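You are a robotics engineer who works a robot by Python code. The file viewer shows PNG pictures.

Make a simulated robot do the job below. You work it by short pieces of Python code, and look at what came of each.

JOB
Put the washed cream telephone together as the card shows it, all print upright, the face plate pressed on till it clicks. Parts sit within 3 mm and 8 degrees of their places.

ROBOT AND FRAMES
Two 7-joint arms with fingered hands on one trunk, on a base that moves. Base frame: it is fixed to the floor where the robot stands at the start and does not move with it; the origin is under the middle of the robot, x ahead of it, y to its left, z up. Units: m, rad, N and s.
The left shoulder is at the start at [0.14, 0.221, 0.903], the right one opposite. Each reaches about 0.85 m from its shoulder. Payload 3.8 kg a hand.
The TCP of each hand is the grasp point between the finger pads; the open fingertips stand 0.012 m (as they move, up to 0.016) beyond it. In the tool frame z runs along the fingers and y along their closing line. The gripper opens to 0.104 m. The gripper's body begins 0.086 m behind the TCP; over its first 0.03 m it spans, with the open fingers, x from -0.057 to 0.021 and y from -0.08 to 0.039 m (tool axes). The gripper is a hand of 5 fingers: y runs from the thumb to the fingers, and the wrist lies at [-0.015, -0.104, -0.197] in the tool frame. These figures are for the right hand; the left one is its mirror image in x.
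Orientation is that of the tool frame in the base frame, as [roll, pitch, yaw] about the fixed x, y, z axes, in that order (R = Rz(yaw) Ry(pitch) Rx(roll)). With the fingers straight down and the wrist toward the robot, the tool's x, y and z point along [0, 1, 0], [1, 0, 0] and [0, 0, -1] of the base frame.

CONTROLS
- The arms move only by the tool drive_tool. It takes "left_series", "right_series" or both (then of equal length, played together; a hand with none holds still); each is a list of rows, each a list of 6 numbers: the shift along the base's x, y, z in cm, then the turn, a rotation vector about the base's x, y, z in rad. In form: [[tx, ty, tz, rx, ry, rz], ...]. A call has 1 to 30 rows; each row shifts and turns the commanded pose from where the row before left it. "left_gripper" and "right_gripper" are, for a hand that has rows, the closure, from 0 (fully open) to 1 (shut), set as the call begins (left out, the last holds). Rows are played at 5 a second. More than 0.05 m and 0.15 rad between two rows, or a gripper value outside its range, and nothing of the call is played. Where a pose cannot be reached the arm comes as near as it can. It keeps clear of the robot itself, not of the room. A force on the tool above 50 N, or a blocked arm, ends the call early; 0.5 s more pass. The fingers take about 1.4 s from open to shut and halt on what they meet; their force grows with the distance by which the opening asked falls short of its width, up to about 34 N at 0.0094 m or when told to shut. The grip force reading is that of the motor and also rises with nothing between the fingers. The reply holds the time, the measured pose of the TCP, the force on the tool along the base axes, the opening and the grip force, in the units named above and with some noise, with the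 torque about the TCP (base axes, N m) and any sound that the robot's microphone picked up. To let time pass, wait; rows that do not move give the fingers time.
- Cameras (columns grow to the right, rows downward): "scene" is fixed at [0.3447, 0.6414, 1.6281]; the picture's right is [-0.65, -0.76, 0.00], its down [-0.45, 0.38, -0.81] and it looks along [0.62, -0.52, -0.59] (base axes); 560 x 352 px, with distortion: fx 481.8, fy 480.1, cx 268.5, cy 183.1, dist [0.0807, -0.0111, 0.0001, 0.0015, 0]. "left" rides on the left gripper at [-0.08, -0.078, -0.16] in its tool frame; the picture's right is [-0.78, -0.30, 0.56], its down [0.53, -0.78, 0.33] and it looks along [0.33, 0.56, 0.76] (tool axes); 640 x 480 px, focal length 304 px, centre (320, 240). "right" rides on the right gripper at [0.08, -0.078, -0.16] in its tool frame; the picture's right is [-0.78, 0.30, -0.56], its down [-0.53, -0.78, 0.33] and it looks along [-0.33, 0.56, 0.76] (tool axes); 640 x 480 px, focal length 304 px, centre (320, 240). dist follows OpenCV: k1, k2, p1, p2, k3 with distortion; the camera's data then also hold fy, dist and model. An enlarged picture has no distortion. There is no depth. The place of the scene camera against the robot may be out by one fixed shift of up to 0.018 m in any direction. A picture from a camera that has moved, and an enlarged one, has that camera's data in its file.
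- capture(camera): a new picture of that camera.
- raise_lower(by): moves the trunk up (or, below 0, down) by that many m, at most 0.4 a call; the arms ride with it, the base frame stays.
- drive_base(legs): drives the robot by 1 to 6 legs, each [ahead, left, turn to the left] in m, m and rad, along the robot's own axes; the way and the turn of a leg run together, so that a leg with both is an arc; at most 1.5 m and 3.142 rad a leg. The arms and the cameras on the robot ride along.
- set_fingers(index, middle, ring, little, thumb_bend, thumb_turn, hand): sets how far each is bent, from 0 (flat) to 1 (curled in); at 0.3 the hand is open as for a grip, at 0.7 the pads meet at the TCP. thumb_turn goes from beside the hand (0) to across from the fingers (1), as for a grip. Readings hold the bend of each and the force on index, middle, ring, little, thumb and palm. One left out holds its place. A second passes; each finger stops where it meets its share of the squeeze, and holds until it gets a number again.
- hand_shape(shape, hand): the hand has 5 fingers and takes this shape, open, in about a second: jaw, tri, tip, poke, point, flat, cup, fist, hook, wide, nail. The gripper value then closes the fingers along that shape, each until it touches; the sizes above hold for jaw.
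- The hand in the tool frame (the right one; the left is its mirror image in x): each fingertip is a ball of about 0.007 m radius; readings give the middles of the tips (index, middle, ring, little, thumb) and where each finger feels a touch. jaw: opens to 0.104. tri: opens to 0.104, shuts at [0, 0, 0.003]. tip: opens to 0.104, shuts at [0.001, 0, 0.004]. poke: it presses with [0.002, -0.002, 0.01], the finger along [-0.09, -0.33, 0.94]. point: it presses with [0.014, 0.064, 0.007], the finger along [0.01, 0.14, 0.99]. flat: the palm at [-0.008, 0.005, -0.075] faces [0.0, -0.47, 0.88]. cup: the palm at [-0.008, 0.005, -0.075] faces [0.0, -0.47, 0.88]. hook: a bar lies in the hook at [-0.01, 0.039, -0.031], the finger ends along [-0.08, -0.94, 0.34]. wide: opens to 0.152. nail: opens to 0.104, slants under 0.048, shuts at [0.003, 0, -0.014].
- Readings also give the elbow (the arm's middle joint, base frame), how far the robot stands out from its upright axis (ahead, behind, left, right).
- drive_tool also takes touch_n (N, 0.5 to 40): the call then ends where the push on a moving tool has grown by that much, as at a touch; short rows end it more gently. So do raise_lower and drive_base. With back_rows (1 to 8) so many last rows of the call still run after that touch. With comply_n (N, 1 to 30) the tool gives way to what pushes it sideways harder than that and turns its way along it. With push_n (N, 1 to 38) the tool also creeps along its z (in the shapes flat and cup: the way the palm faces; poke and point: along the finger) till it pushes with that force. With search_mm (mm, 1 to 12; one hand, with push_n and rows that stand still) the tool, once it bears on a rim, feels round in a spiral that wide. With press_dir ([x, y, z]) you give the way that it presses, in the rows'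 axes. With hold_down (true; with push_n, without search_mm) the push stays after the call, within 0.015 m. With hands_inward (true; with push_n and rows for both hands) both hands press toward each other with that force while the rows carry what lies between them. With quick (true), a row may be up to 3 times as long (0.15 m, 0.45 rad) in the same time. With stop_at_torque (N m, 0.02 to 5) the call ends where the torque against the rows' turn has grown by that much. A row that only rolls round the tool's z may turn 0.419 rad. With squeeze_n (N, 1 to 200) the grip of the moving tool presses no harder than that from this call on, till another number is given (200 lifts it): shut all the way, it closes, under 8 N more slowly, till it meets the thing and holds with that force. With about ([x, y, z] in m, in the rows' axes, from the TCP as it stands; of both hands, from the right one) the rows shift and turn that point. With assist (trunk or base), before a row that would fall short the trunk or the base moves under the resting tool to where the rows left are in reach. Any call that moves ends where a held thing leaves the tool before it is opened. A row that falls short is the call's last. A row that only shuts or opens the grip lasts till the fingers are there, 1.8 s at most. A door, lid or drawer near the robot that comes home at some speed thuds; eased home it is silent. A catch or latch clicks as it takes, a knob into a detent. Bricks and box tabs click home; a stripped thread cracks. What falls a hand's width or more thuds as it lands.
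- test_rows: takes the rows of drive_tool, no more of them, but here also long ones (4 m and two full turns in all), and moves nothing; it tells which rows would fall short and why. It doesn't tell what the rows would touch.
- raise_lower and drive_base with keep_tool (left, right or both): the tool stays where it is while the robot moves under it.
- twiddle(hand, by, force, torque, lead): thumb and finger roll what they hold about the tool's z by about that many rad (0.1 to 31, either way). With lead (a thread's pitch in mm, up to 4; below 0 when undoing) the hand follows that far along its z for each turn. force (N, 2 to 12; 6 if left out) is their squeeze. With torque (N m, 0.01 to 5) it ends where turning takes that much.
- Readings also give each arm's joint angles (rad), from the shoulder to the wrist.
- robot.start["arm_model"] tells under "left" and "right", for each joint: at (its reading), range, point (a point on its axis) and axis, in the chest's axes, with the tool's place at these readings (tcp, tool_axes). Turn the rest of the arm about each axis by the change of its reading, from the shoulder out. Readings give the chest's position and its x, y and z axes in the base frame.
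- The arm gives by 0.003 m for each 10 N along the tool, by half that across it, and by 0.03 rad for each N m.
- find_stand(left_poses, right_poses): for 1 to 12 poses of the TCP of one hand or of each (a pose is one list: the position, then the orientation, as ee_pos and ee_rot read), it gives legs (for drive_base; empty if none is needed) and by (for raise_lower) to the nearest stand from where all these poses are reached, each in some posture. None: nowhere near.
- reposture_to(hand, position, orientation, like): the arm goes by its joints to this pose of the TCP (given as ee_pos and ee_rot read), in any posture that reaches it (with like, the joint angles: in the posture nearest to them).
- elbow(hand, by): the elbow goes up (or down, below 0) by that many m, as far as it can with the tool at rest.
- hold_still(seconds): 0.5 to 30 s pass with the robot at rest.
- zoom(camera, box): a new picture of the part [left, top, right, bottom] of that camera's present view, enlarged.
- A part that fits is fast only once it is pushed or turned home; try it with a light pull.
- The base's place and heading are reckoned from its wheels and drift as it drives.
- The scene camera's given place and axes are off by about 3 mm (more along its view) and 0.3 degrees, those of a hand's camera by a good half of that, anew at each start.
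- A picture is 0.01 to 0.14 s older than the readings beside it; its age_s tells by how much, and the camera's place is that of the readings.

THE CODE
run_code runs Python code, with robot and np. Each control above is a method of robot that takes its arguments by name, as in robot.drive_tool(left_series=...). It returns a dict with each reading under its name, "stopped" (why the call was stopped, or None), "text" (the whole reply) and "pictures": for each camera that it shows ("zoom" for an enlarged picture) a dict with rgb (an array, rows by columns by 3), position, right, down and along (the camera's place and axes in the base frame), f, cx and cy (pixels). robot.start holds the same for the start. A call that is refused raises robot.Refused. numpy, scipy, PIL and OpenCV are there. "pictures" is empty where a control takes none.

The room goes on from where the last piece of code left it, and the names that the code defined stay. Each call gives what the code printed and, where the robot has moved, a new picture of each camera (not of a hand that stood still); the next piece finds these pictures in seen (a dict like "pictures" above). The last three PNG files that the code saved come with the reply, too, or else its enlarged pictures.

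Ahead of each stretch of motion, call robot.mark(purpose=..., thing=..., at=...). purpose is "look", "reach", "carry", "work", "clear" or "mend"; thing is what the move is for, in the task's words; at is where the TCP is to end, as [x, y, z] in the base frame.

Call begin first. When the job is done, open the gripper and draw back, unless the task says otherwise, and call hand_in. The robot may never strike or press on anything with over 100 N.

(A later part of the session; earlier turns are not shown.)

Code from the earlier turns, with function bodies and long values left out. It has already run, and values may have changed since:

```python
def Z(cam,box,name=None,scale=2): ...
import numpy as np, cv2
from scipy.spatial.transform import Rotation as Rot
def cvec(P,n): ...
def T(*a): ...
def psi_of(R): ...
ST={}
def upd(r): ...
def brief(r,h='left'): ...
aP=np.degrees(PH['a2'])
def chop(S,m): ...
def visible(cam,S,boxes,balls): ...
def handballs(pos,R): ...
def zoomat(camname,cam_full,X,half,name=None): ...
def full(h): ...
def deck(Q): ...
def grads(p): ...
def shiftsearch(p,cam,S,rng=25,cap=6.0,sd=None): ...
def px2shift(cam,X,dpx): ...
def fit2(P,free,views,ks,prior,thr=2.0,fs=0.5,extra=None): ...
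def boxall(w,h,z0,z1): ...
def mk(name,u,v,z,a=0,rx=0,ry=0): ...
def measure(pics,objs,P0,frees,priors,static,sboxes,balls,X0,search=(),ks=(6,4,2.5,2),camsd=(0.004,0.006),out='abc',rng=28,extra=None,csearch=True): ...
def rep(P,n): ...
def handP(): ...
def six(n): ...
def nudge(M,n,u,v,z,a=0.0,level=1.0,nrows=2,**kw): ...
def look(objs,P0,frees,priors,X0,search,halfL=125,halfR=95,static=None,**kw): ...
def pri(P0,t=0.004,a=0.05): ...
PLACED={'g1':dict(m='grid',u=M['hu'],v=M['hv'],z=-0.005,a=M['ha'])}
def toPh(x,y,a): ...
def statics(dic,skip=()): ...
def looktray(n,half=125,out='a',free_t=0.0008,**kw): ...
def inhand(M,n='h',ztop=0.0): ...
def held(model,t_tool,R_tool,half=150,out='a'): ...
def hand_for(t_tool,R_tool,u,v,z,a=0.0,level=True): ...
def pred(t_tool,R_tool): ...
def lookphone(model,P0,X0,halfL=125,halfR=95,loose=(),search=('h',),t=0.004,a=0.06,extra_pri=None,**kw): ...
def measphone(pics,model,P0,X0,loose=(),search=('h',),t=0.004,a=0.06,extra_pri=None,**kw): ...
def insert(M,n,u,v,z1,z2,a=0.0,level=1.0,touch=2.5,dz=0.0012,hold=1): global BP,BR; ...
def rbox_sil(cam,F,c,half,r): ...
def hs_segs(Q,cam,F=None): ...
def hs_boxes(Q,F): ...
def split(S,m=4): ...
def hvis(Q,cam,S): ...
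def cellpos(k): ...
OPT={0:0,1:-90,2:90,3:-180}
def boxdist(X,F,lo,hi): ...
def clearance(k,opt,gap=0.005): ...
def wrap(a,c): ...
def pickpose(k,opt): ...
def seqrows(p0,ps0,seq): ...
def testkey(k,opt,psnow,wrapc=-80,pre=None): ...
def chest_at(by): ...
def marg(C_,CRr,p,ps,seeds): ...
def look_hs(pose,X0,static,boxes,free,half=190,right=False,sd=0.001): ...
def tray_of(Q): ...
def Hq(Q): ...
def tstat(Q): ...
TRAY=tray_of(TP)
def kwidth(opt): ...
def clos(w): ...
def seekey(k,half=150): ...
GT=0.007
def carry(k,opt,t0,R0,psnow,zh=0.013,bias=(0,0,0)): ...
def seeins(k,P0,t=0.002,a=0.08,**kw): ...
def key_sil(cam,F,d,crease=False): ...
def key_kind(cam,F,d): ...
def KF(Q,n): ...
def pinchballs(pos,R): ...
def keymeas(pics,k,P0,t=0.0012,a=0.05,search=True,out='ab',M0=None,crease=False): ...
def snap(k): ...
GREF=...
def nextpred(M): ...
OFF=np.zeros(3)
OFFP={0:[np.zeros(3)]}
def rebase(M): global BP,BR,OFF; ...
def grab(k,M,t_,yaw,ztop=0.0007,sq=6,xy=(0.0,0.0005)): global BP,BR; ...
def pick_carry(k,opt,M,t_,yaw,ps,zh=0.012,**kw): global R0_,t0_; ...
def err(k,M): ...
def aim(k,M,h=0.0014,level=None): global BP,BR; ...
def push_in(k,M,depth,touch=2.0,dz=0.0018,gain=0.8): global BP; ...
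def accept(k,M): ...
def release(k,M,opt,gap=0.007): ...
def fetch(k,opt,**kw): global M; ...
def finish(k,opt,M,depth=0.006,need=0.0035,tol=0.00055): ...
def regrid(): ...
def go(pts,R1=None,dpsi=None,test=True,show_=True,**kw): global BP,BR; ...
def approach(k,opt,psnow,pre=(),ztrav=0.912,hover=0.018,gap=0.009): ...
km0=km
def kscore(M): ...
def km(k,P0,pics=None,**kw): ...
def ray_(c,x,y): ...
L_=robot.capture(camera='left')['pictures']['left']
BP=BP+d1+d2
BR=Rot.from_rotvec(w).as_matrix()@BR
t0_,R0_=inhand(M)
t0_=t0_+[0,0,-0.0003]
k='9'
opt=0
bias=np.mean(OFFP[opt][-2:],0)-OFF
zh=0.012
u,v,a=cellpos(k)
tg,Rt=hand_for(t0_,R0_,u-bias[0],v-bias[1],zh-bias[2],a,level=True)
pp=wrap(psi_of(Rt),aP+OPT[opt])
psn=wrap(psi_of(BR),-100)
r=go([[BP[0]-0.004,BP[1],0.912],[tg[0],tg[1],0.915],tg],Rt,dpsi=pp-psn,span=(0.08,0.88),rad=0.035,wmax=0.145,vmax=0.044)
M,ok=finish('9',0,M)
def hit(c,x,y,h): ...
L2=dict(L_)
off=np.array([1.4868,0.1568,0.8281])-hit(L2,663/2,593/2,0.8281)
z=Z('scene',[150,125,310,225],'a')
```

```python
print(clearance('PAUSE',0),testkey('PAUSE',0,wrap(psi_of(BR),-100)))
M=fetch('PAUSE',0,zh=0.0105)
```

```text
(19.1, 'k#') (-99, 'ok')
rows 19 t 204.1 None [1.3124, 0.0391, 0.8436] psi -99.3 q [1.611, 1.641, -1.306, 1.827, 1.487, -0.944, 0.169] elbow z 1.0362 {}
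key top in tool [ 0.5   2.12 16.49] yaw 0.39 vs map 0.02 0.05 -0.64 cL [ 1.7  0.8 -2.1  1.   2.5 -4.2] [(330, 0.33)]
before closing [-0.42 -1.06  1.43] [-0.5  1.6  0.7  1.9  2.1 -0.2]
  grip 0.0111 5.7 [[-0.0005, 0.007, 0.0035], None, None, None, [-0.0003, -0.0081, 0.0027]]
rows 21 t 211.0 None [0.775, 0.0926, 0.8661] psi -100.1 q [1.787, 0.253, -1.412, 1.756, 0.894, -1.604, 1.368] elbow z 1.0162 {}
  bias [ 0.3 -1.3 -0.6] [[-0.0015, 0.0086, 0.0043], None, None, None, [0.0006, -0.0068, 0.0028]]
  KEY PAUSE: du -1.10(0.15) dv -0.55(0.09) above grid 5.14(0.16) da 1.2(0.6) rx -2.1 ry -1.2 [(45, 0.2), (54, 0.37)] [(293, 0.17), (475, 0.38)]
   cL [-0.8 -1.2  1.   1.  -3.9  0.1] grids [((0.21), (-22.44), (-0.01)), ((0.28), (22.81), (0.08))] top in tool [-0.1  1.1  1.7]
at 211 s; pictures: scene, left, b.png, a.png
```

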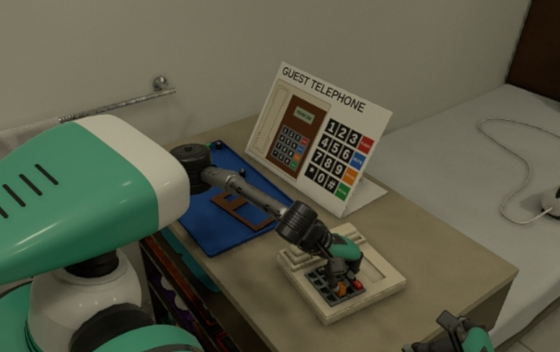

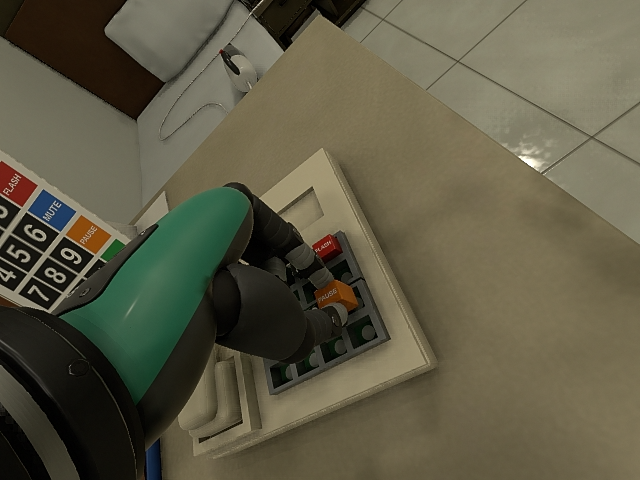

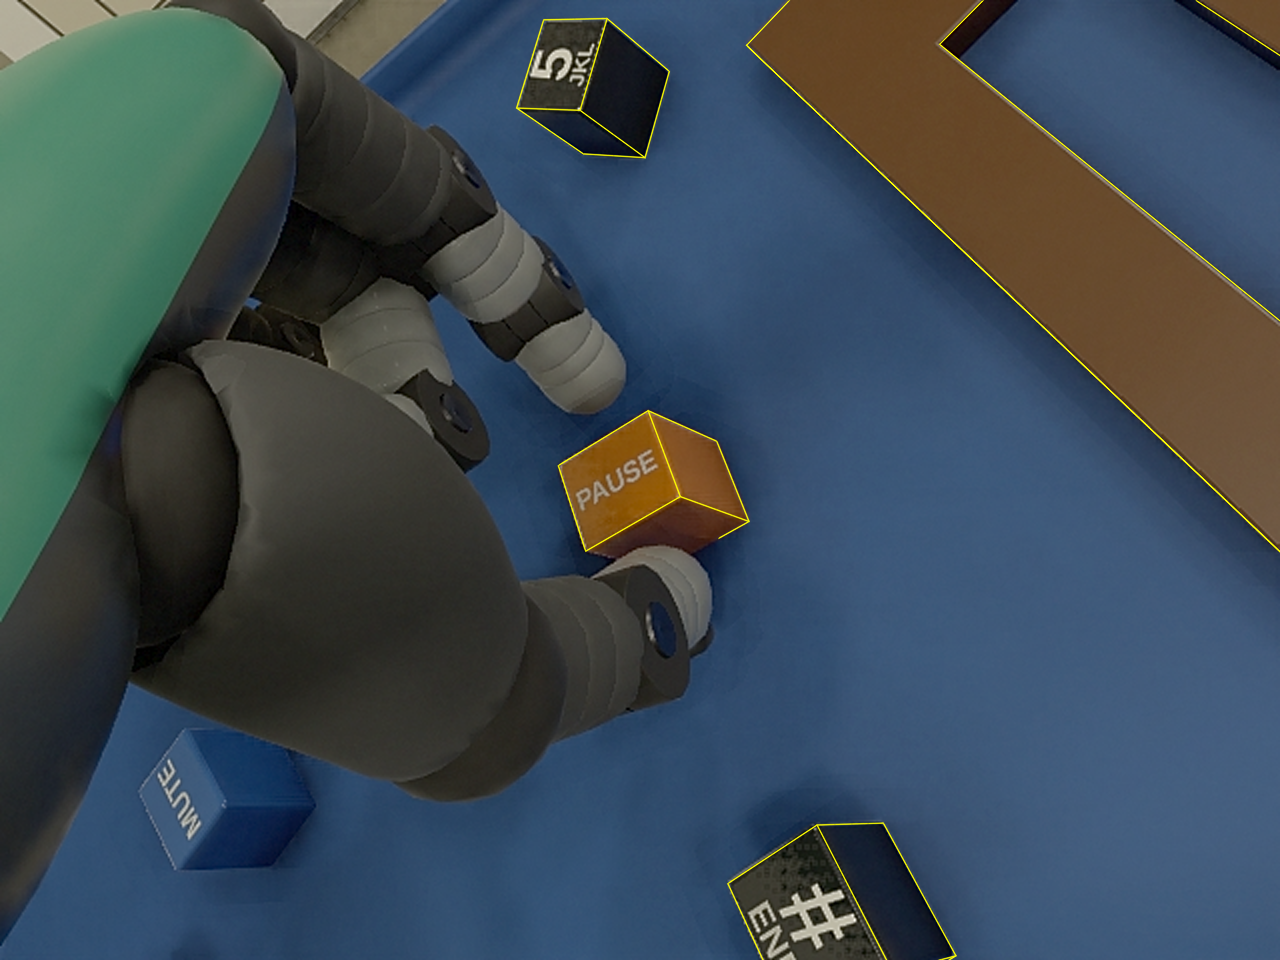

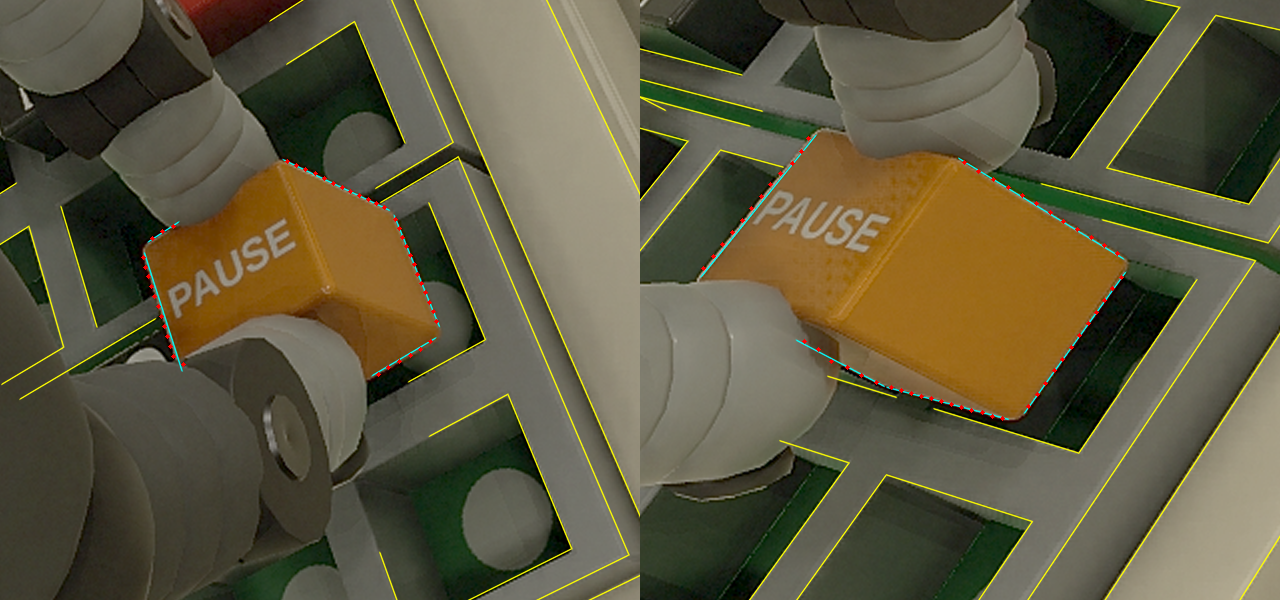

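```python
M,ok=finish('PAUSE',0,M);regrid();print(ok)
```

```text
KEY PAUSE: du -0.27(0.13) dv -0.42(0.08) above grid 1.64(0.16) da 0.1(0.5) rx -2.3 ry -1.2 [(45, 0.34), (54, 0.46)] [(294, 0.22), (472, 0.38)]
   cL [-1.1 -1.6  0.9 -0.9 -1.7 -0.8] grids [((0.21), (-22.43), (-0.0)), ((0.3), (22.8), (0.08))] top in tool [-0.1  1.   1.6]
  push None [-0.2, 0.3, -0.1] [[-0.0008, 0.0085, 0.0051], None, None, None, [0.0006, -0.0066, 0.0031]]
  KEY PAUSE: du -0.22(0.27) dv 0.36(0.10) above grid -5.77(0.16) da -0.3(0.6) rx -2.1 ry -1.0 [(27, 0.2), (38, 0.14)] [(280, 0.2), (433, 0.38)]
   cL [-1.7 -0.1  0.5  3.6  0.5 -2.6] grids [((0.05), (-21.97), (0.6)), ((0.35), (22.57), (0.05))] top in tool [-0.2  0.9  1. ]
  KEY PAUSE: du -0.07(0.43) dv -0.20(0.26) above grid -12.52(0.21) da 0.8(0.6) rx -0.1 ry 0.0 [(31, 0.15), (38, 0.17)] [(284, 0.18), (464, 0.36)]
   cL [-0.   0.   0.1  1.   1.6 -1.8] grids [((0.05), (-21.93), (0.7)), ((0.37), (22.48), (-0.06))] top in tool [-0.7 -0.4  7.9]
  seated 0.0201 None []
True
at 215 s; pictures: scene, left, a.png
```

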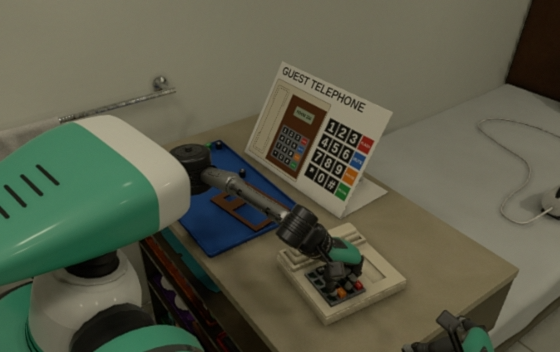

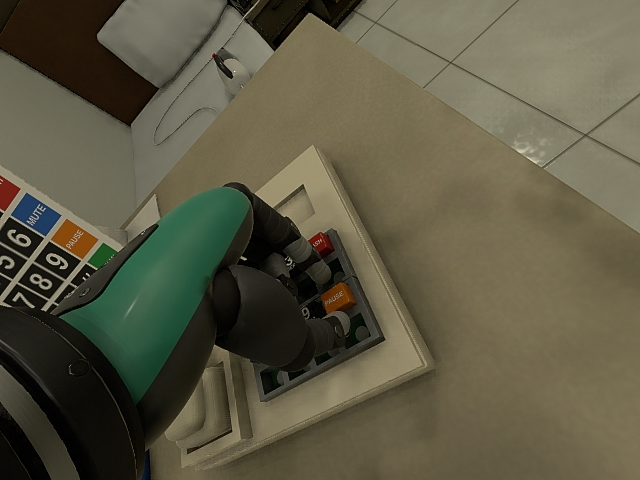

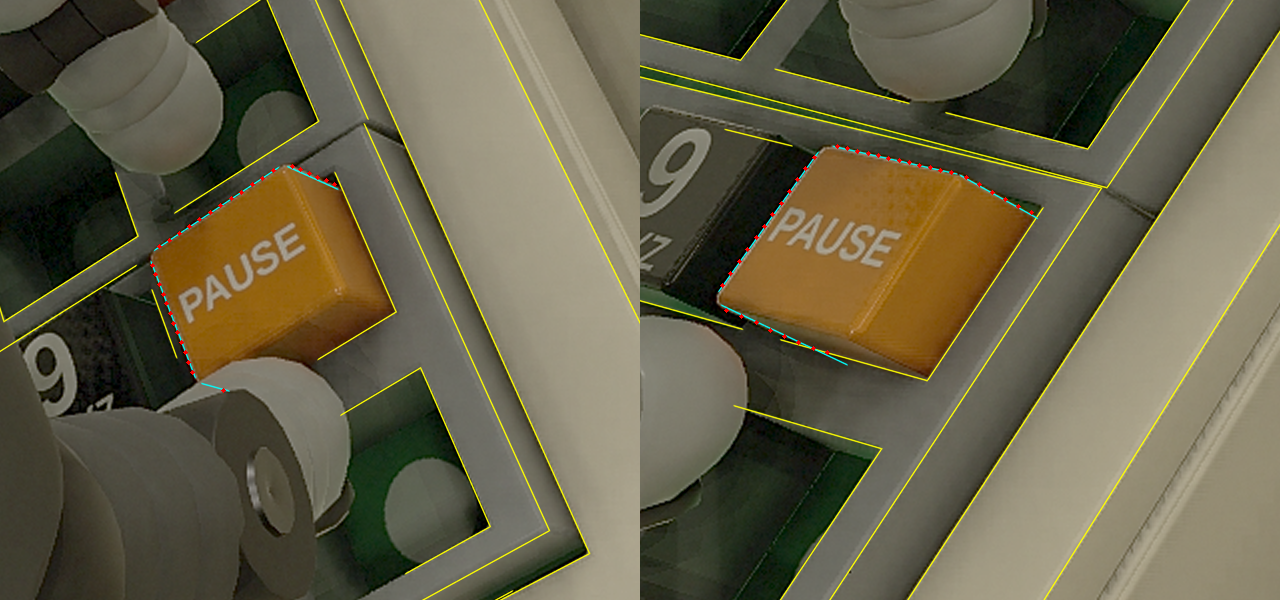

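```python
GREF['g1']['a']=PLACED['g1']['a'];print(GREF)
print(clearance('6',1),testkey('6',1,wrap(psi_of(BR),-100)))
M=fetch('6',1,zh=0.0110)
```

```text
{'g1': {'m': 'grid', 'u': 0.00020052788049469925, 'v': -0.02173090465638465, 'z': -0.005, 'a': np.float64(0.01213099885733658)}, 'g2': {'m': 'grid', 'u': 0.00045953411638474293, 'v': 0.022676100296788692, 'z': -0.005, 'a': np.float64(0.001003589647540438)}}
(11.7, 'disp') (-75, 'ok')
rows 23 t 219.8 None [1.4347, 0.0632, 0.8438] psi -75.2 q [1.587, 1.766, -1.309, 1.709, 1.393, -0.948, 0.396] elbow z 1.0408 {}
key top in tool [ 0.88  2.14 17.94] yaw -1.18 vs map 0.14 -0.12 1.05 cL [ 3.1  1.1 -0.7 -2.  -2.5 -2.1] [(329, 0.39)]
before closing [-2.62 -0.66  0.79] [-2.9 -0.1  0.1 -2.6 -0.5 -1.7]
NOT CLOSED
at 221 s; pictures: scene, left, a.png, b.png
```

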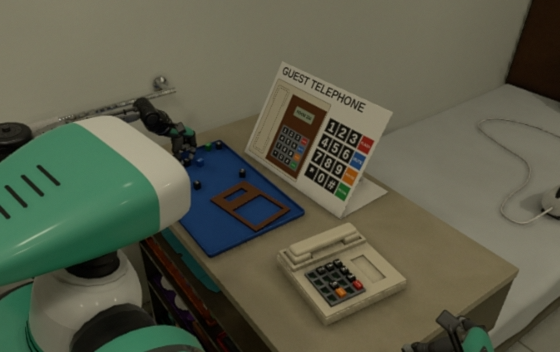

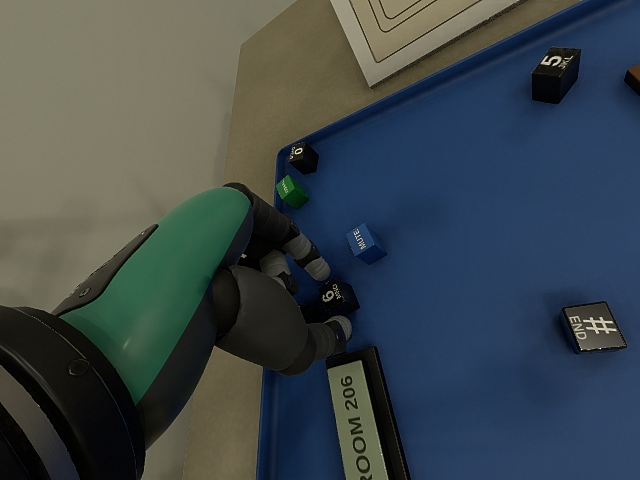

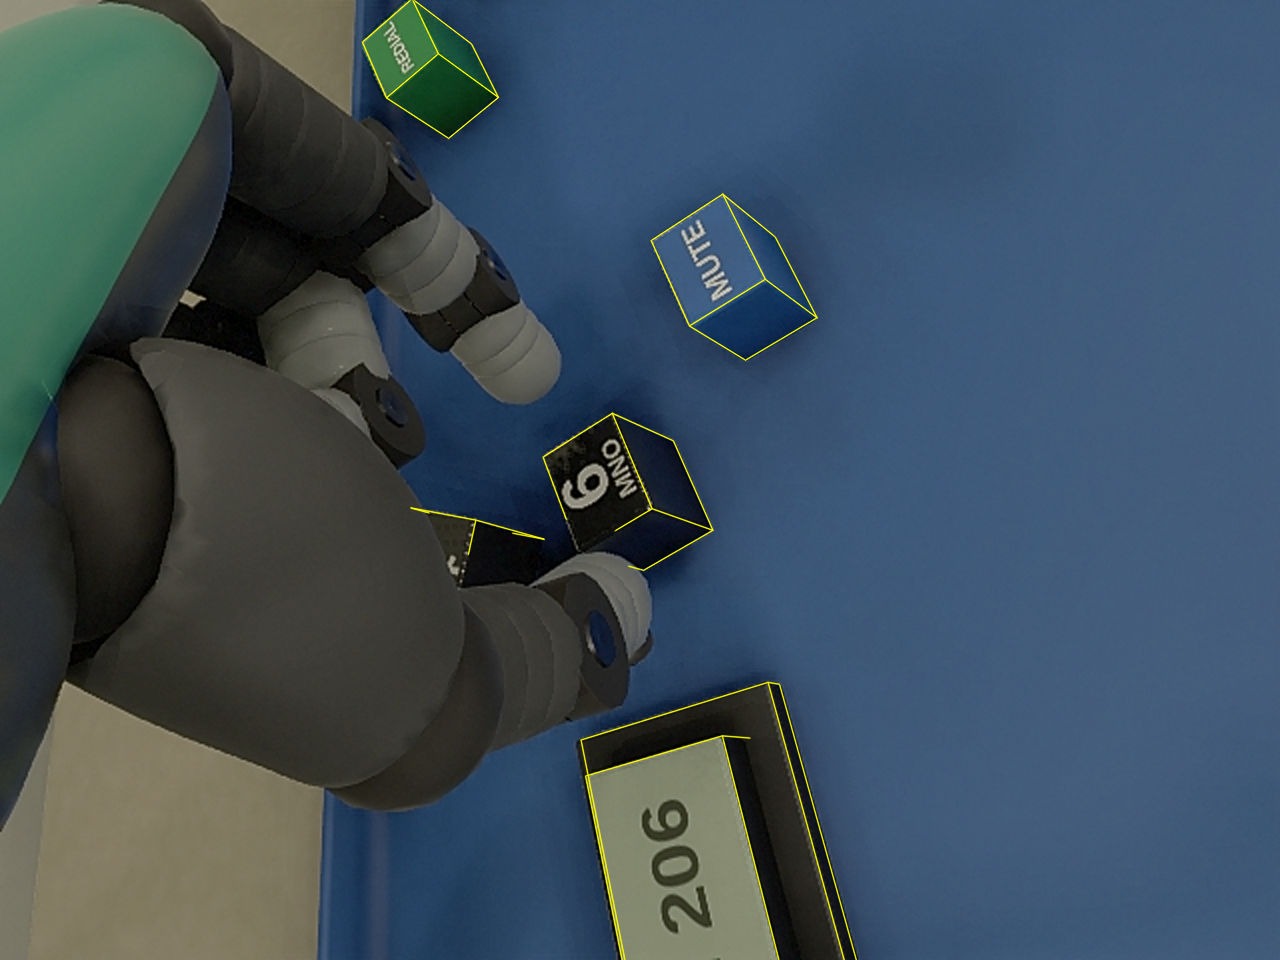

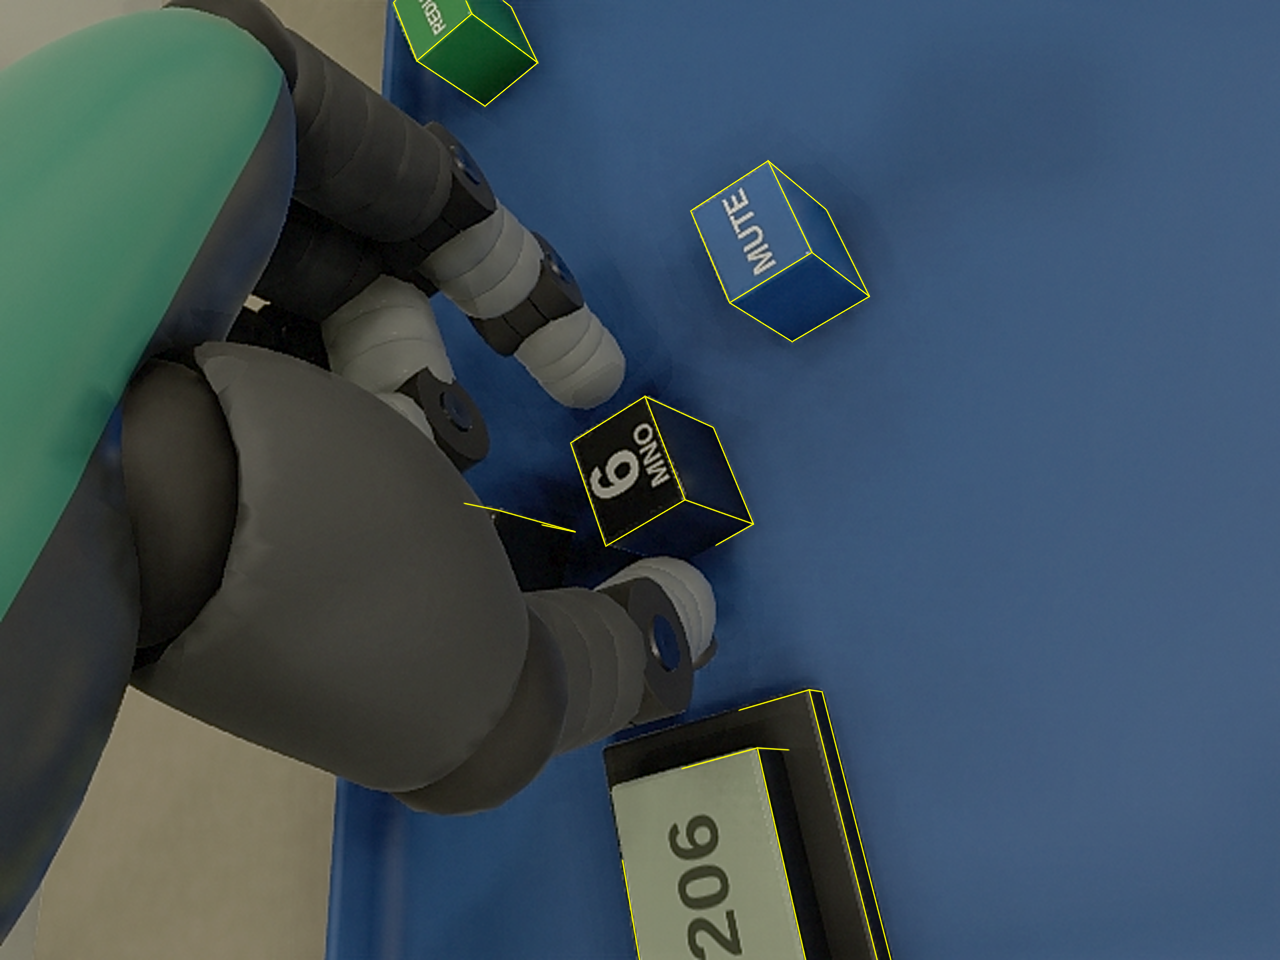

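```python
def closeon(k,M,ztop=0.0007,sq=6,xy=(-0.0004,0.0005)):
    global BP
    t1,_=inhand(M,'h',0.022);rebase(M);e=t1-[xy[0],xy[1],ztop]
    e=e*[abs(e[0])>0.0013,abs(e[1])>0.002,not(-0.0015<e[2]<0.0011)]
    d=BR@e*0.85
    rows=[[*(d*100),0,0,0],[0]*6] if e.any() else [[0]*6]
    if e.any():
        upd(robot.drive_tool(left_series=rows[:1],left_gripper=clos(ST['left_gripper_width']-0.004)))
        BP=BP+d
    r=upd(robot.drive_tool(left_series=[[0]*6],left_gripper=1.0,squeeze_n=sq));print('  grip',r['left_gripper_width'],r['left_grip_force'],r.get('left_touch'))
    M=dict(M)
    for i in range(6):M['cL%d'%i]=0.0
    return M
def grab(k,M,t_,yaw,ztop=0.0007,sq=6,xy=(0.0,0.0005)):
    global BP,BR
    rebase(M);Rz=Rot.from_euler('z',-yaw,degrees=True).as_matrix()
    tg=BP+BR@t_-Rz@BR@np.array([xy[0],xy[1],ztop]);d=tg-BP
    rows=[[d[0]*60,d[1]*60,-0.3,0,0,np.radians(-yaw)*0.6],[d[0]*40,d[1]*40,-0.4,0,0,np.radians(-yaw)*0.4],[0,0,(d[2]+0.007)*60,0,0,0],[0,0,(d[2]+0.007)*40,0,0,0]]
    r=upd(robot.drive_tool(left_series=rows,touch_n=3));BP=tg;BR=Rz@BR
    if r['stopped']: brief(r);return None
    M=looktray('k'+k,150,free_t=0.0004,ks=(5,3,2),rng=12,out='b');t1,_=inhand(M,'h',0.022);print('before closing',(t1*1e3).round(2),(cvec(M,'cL')*1e3).round(1))
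    if abs(t1[2]-ztop)>0.003 or abs(t1[0]-xy[0])>0.004 or abs(t1[1]-xy[1])>0.0035: print('NOT CLOSED');return None
    return closeon(k,M,ztop,sq)
def carry_on(k,opt,M2,ps,zh=0.011):
    global t0_,R0_
    t0_,R0_=inhand(M2);tc=ST.get('left_touch');print('  inhand',(t0_*1e3).round(1))
    if not tc or tc[0] is None or tc[4] is None or ST['left_grip_force']<3: print('NO GRIP');return None
    t0_=t0_*[1,0,1]+[0,0.0009,0.0003]
    bias=np.mean(OFFP[opt][-2:],0)-OFF if opt in OFFP else np.zeros(3)
    r,pp=carry(k,opt,t0_,R0_,wrap(psi_of(BR),ps),zh=zh,bias=bias)
    if r is None:return None
    TRAY.pop('k'+k);print('  bias',(bias*1e3).round(1),r.get('left_touch'),[k_ for k_ in r if 'leant' in k_])
    M=km(k,pred(t0_,R0_));hp,_=handP();c=cvec(M,'cL')
    OFFP.setdefault(opt,[]).append(OFF+M['_X0']+Rot.from_rotvec(c[3:]).as_matrix()@(hp-M['_X0'])+c[:3]-hp)
    return M
import inspect
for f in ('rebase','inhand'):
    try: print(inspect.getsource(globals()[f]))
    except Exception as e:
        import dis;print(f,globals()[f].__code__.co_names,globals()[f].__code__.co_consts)
print(M)
```

```text
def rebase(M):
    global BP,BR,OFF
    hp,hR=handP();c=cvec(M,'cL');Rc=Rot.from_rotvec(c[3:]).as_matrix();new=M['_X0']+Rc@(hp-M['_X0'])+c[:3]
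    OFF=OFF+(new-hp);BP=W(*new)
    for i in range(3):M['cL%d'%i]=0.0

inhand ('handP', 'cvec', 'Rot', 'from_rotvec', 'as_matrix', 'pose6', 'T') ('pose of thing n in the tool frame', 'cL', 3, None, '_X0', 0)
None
at 221 s; pictures: none, as the robot has not moved
```

```python
def closeon(k,M,ztop=0.0007,sq=6,xy=(-0.0004,0.0005)):
    global BP
    t1,_=inhand(M,'h',0.022);rebase(M);e=t1-[xy[0],xy[1],ztop]
    e=e*[abs(e[0])>0.0013,abs(e[1])>0.002,not(-0.0015<e[2]<0.0011)]
    d=BR@e*0.85
    rows=[[*(d*100),0,0,0],[0]*6] if e.any() else [[0]*6]
    r=upd(robot.drive_tool(left_series=rows,left_gripper=1.0,squeeze_n=sq));BP=BP+d
    if r['left_grip_force']<4.5: r=upd(robot.drive_tool(left_series=[[0]*6],left_gripper=1.0,squeeze_n=sq))
    print('  grip',r['left_gripper_width'],r['left_grip_force'],r.get('left_touch'),(e*1e3).round(1))
    return M
M=looktray('k6',150,free_t=0.0004,ks=(5,3,2),rng=12,out='b');print(inhand(M,'h',0.022)[0])
robot.mark(purpose='reach',thing='key 6',at=[float(x) for x in BP])
M2=closeon('6',M)
M=carry_on('6',1,M2,-75)
```

```text
[-0.0026 -0.0007  0.0008]
  grip 0.0116 5.4 [[-0.0009, 0.0084, 0.0051], None, None, None, [-0.0006, -0.0099, 0.0028]] [-2.2 -0.   0. ]
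  inhand [-0.7 -0.6 22.8]
rows 24 t 227.1 None [0.7923, 0.0648, 0.8657] psi 169.1 q [1.744, 0.337, -1.299, 1.316, 1.824, -1.276, -0.726] elbow z 1.0057 {}
  bias [ 0.8 -2.4 -0.3] [[-0.0006, 0.0089, 0.0036], None, None, None, [-0.0007, -0.0097, 0.0024]] []
  KEY 6: du -3.25(0.22) dv -0.07(0.08) above grid 5.62(0.12) da -0.6(0.6) rx -0.3 ry 0.5 [(49, 0.38), (42, 0.16)] [(504, 0.27), (523, 0.33)]
   cL [-0.9 -2.1  0.9 -0.6  2.9 -1.5] grids [((0.05), (-22.02), (0.91)), ((0.47), (22.37), (0.02))] top in tool [-1.1 -0.4  0.6]
at 227 s; pictures: scene, left, b.png, a.png
```

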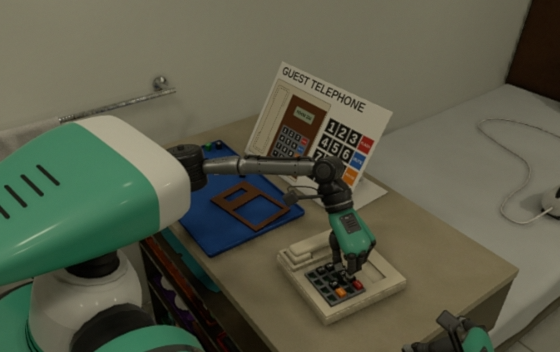

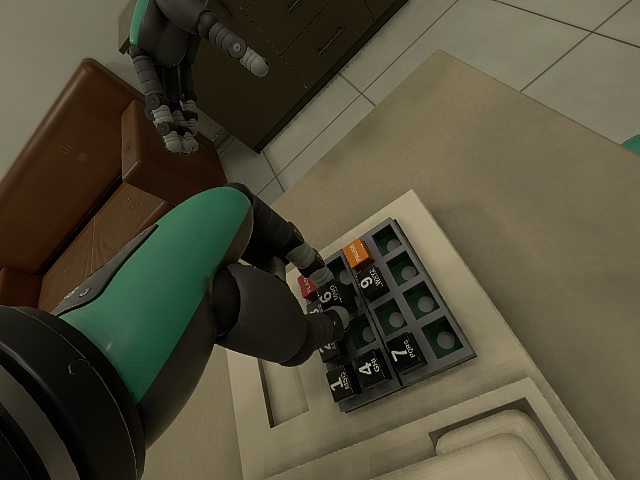

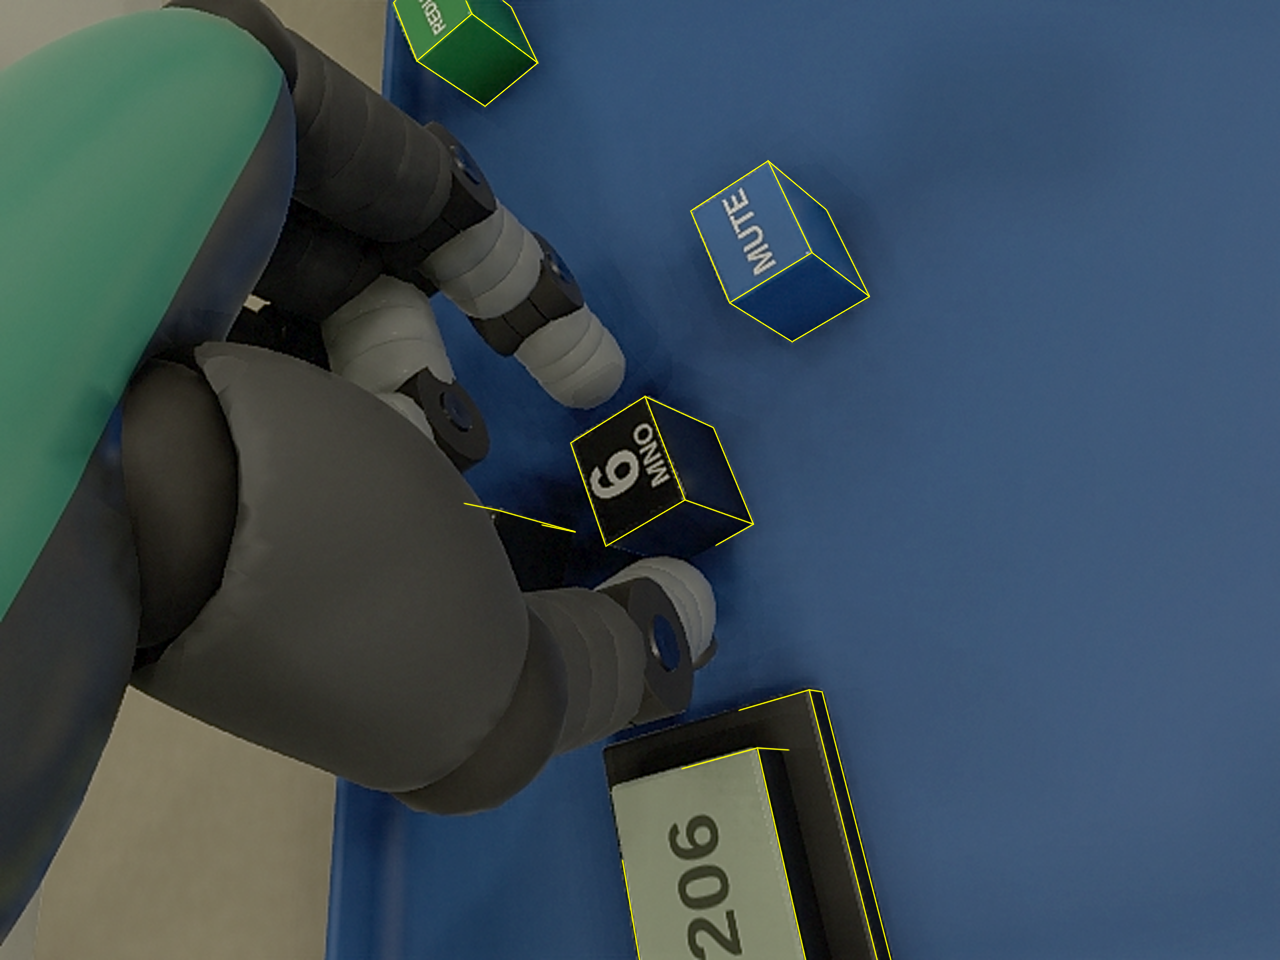

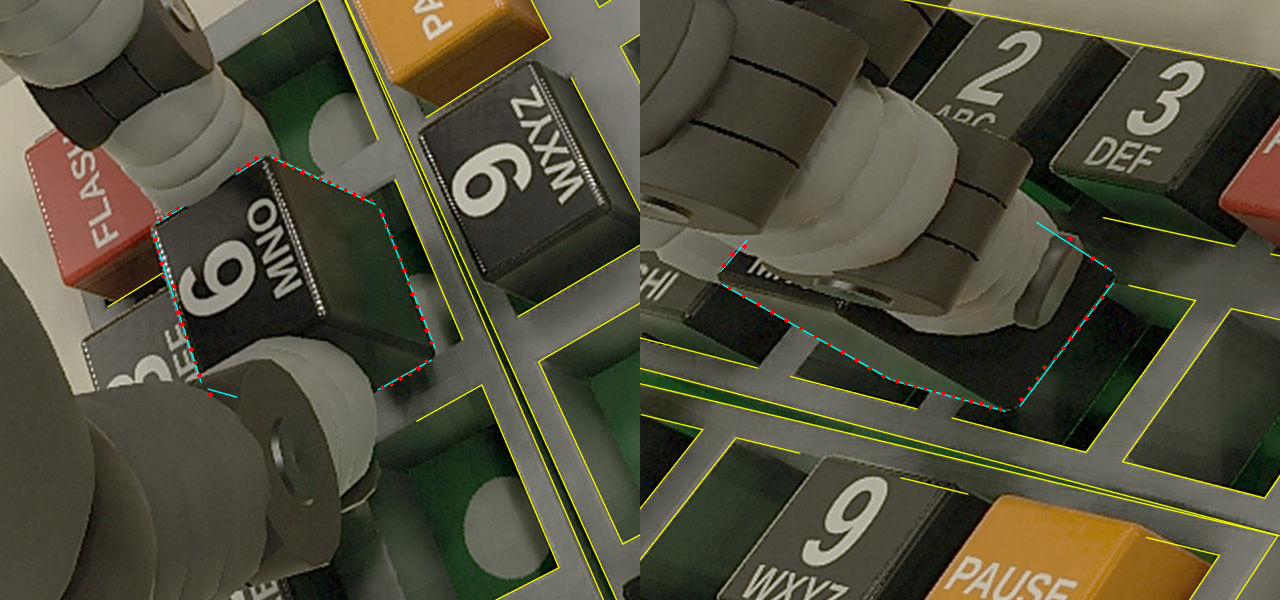

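```python
M,ok=finish('6',1,M,depth=0.005);regrid();print(ok)
```

```text
KEY 6: du -0.14(0.18) dv -1.14(0.08) above grid 1.24(0.13) da -0.2(0.5) rx -0.6 ry 0.6 [(48, 0.84), (43, 0.28)] [(502, 0.29), (503, 0.35)]
   cL [-1.1 -3.2  0.5 -0.2  3.1 -1.4] grids [((0.04), (-22.02), (0.9)), ((0.46), (22.39), (0.02))] top in tool [-1.  -0.3  0.6]
 refit:
  KEY 6: du -0.05(0.23) dv -0.84(0.09) above grid -0.29(0.13) da 1.7(0.7) rx 0.4 ry 3.6 [(42, 0.35), (37, 0.29)] [(501, 0.28), (504, 0.34)]
   cL [-1.1 -3.2  0.5 -0.2  3.1 -1.5] grids [((0.04), (-22.02), (0.89)), ((0.46), (22.4), (0.02))] top in tool [-1.   0.9  2.2]
  KEY 6: du -0.34(0.16) dv 1.15(0.10) above grid 1.83(0.12) da 0.7(0.6) rx 0.3 ry 1.1 [(44, 0.68), (43, 0.56)] [(497, 0.24), (521, 0.32)]
   cL [-1.4 -2.1  1.5  3.1  2.6 -2.3] grids [((0.08), (-22.03), (0.9)), ((0.46), (22.35), (0.01))] top in tool [-1.   0.9  2.2]
 refit:
  KEY 6: du -0.86(0.20) dv 0.81(0.08) above grid 3.33(0.10) da -1.9(0.6) rx -0.0 ry -0.4 [(48, 0.34), (42, 0.14)] [(497, 0.24), (523, 0.33)]
   cL [-1.4 -2.1  1.5  3.1  2.6 -2.2] grids [((0.08), (-22.03), (0.9)), ((0.46), (22.34), (0.01))] top in tool [-1.3 -0.1  0.6]
  KEY 6: du -0.30(0.16) dv -0.54(0.12) above grid 0.69(0.11) da 0.2(0.6) rx -0.8 ry -0.6 [(37, 0.57), (43, 0.43)] [(490, 0.3), (499, 0.32)]
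   cL [-1.8 -2.6  1.   2.7  3.  -3.8] grids [((0.07), (-22.01), (0.9)), ((0.46), (22.39), (0.02))] top in tool [-1.  -0.1  0.7]
 refit:
  KEY 6: du -0.49(0.23) dv -1.03(0.11) above grid 0.64(0.12) da 0.5(0.9) rx -3.2 ry 0.5 [(47, 0.25), (38, 0.52)] [(500, 0.29), (508, 0.33)]
   cL [-1.8 -2.6  1.1  2.8  3.  -3.7] grids [((0.07), (-22.01), (0.9)), ((0.46), (22.38), (0.02))] top in tool [-0.6  0.1  0.8]
NOT CENTRED
False
at 229 s; pictures: scene, left, a.png
```

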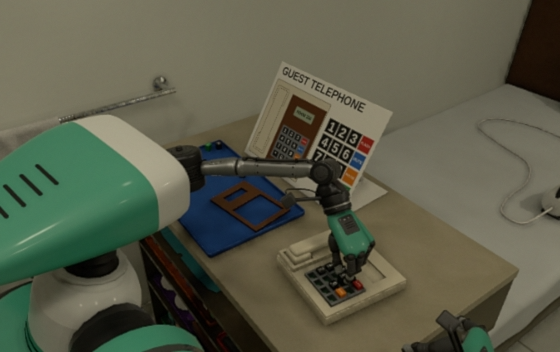

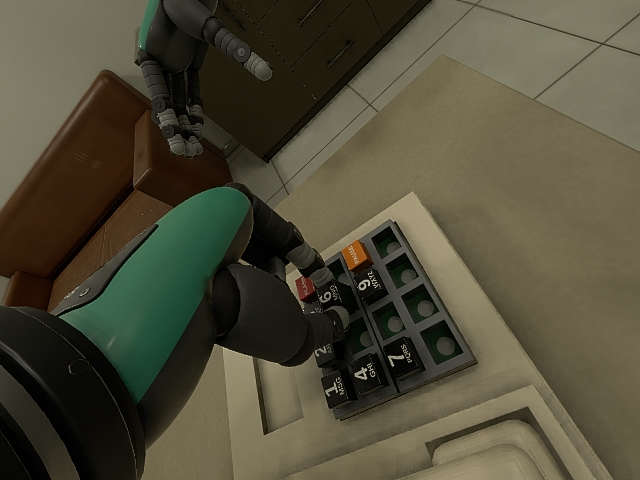

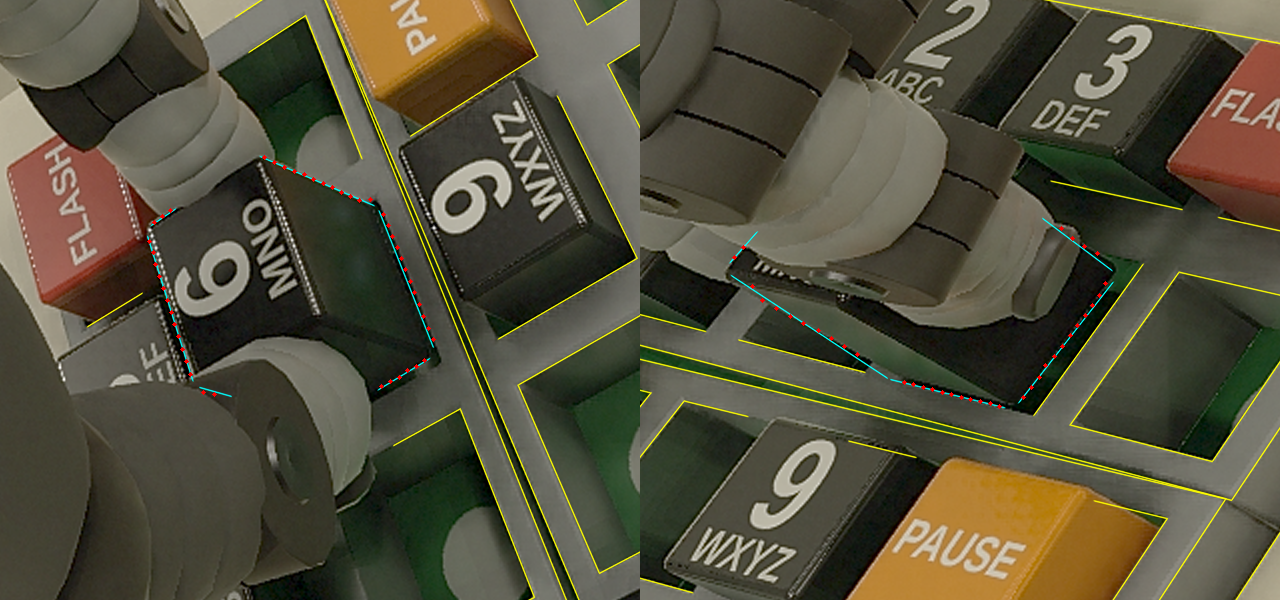

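```python
km1=km
def km(k,P0,pics=None,**kw):
    return km0(k,P0,pics=pics,**kw) if 't' in kw else km1(k,P0,pics=pics)
P0=mk('h',cellpos('6')[0]-0.0005,cellpos('6')[1]-0.0006,GT+0.0007,0.0);P0['hrx']=-0.012;P0['hry']=0.0
M=km0('6',P0,pics=M['_pics'],search=False,t=0.0004,a=0.012)
M=push_in('6',M,0.005,gain=0.55)
```

```text
KEY 6: du -0.40(0.13) dv -0.56(0.11) above grid 0.67(0.11) da 0.1(0.5) rx -1.0 ry -0.2 [(37, 0.48), (43, 0.62)] [(485, 0.31), (502, 0.32)]
   cL [-1.8 -2.6  1.   2.8  2.9 -3.3] grids [((0.08), (-22.01), (0.93)), ((0.46), (22.38), (0.04))] top in tool [-0.9 -0.1  0.7]
  push None [0.8, -1.2, 0.3] [[-0.0007, 0.0079, 0.0046], None, None, None, [-0.0009, -0.0102, 0.003]]
  KEY 6: du 0.38(0.30) dv 0.17(0.21) above grid -4.24(0.22) da 0.2(1.0) rx -1.2 ry -0.7 [(31, 0.34), (15, 0.57)] [(485, 0.29), (512, 0.36)]
   cL [-1.3 -2.2  1.7  3.1  3.3 -3.4] grids [((0.09), (-22.03), (0.94)), ((0.45), (22.4), (0.01))] top in tool [-0.9 -0.1  0.6]
at 231 s; pictures: scene, left, a.png
```

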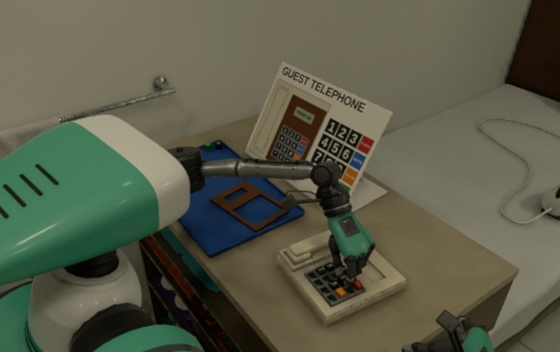

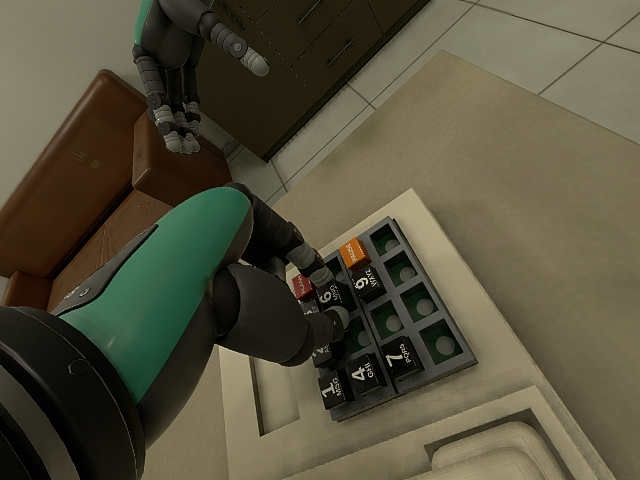

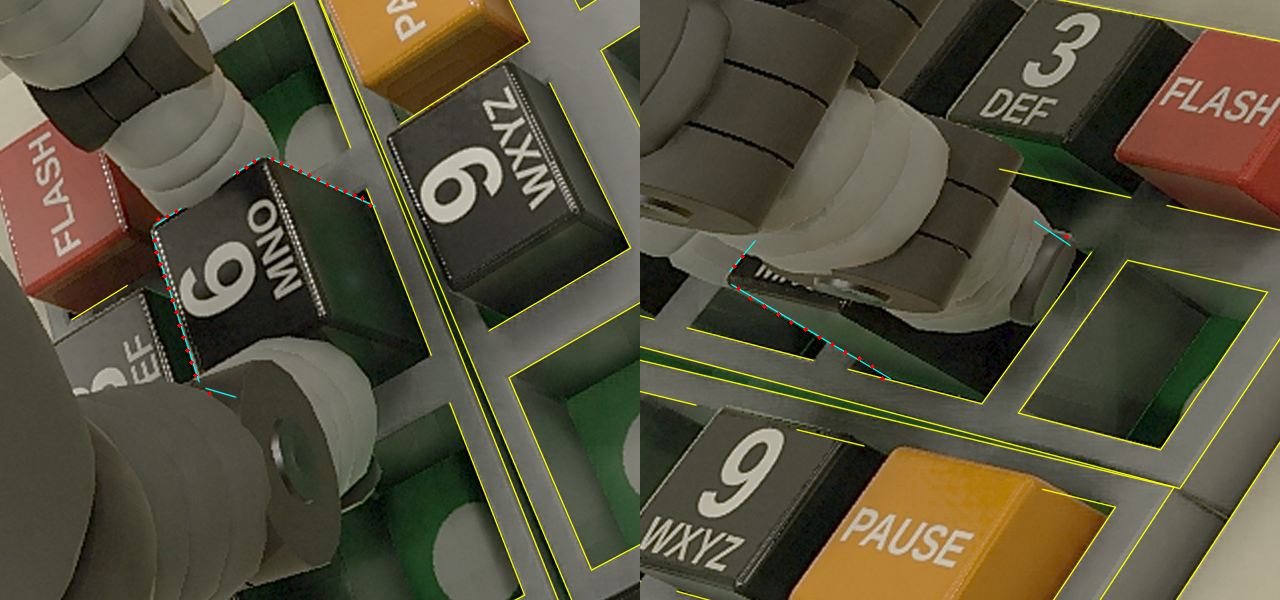

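```python
M,ok=release('6',M,1);regrid();print(ok)
```

```text
KEY 6: du 0.33(0.38) dv 0.14(0.34) above grid -12.78(0.16) da 0.3(0.9) rx 0.0 ry 0.3 [(29, 0.23), (11, 0.07)] [(488, 0.27), (496, 0.35)]
   cL [-0.   0.  -0.1  3.   3.  -3.2] grids [((0.1), (-22.04), (0.96)), ((0.45), (22.37), (0.0))] top in tool [-1.4 -0.2  9. ]
  seated 0.0252 None []
True
at 232 s; pictures: scene, left, a.png
```

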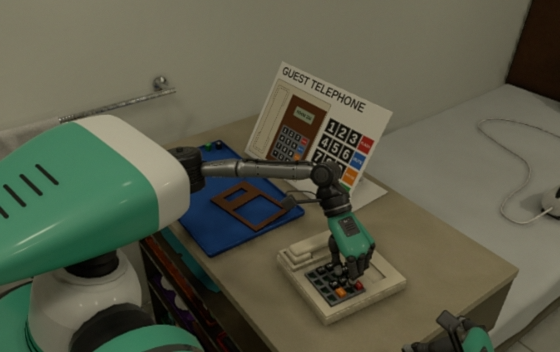

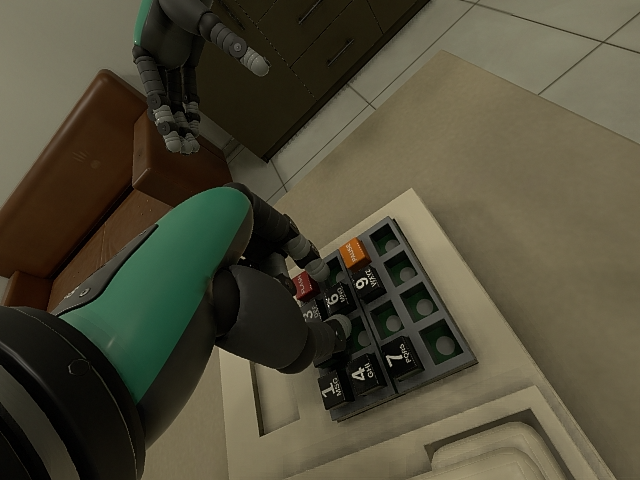

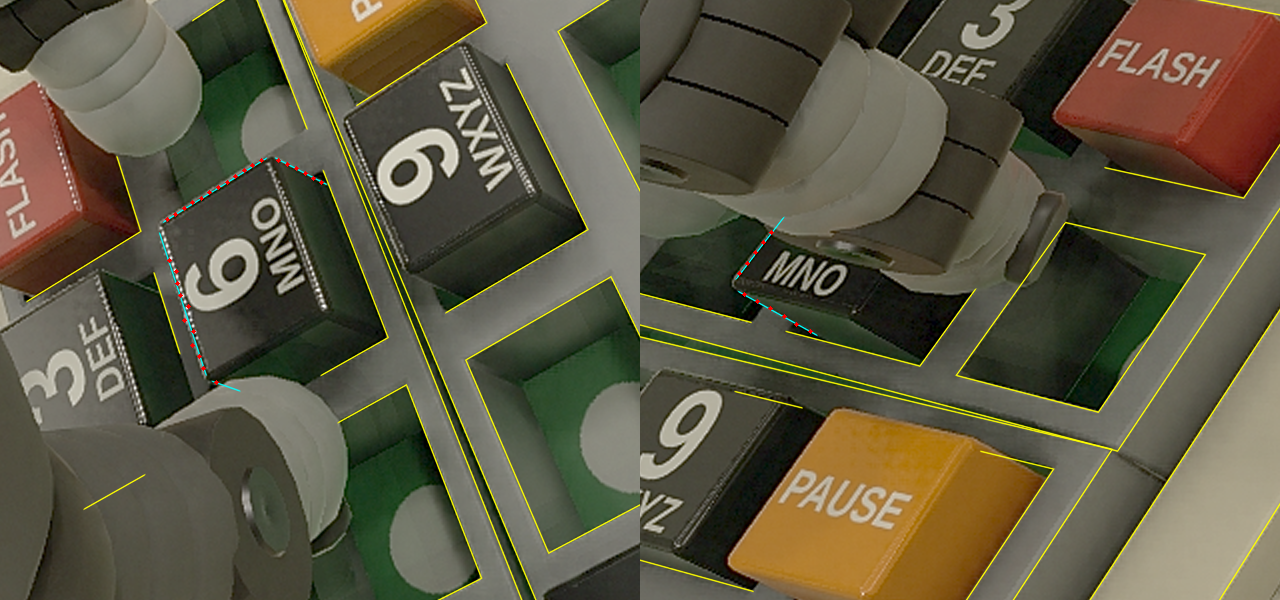

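```python
def pick_carry(k,opt,M,t_,yaw,ps,zh=0.011,**kw):
    M2=grab(k,M,t_,yaw,**kw)
    return None if M2 is None else carry_on(k,opt,M2,ps,zh)
print(clearance('REDIAL',1),testkey('REDIAL',1,wrap(psi_of(BR),-100)))
OFFP[1]=OFFP[1][-1:]
M=fetch('REDIAL',1,zh=0.0110,ztop=0.0012)
```

```text
(3.8, 'k0') (-71, 'ok')
rows 23 t 237.7 None [1.4698, -0.0386, 0.8439] psi -71.3 q [1.662, 1.377, -1.295, 1.185, 1.335, -1.004, 0.283] elbow z 1.0226 {}
key top in tool [ 1.74  1.13 17.39] yaw -1.15 vs map -0.11 0.09 0.98 cL [ 3.2  2.7 -1.2  0.2 -0.3 -3. ] [(179, 0.38)]
before closing [-1.15  2.02  1.46] [-0.3 -1.9  0.3 -0.1 -0.  -3. ]
  grip 0.0156 6.3 [[-0.0001, 0.0091, 0.0039], None, None, None, [-0.0004, -0.0087, 0.0024]] [-0.  0.  0.]
  inhand [-1.2  2.  23.5]
rows 26 t 245.7 None [0.7777, 0.1113, 0.8682] psi 170.2 q [1.754, 0.379, -1.34, 1.517, 1.785, -1.199, -0.548] elbow z 1.0126 {}
  bias [-2.5 -0.7  0.2] [[-0.0001, 0.0091, 0.0042], None, None, None, [0.0005, -0.0077, 0.0031]] []
  KEY REDIAL: du -2.20(0.20) dv 0.06(0.06) above grid 5.99(0.12) da 0.1(0.5) rx 0.1 ry 1.9 [(45, 0.25), (39, 0.13)] [(270, 0.2), (528, 0.42)]
   cL [-4.2 -0.5  1.5 -1.6  4.8 -4.8] grids [((0.06), (-21.97), (0.92)), ((0.49), (22.42), (0.0))] top in tool [-1.4  1.   1. ]
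at 246 s; pictures: scene, left, b.png, a.png
```

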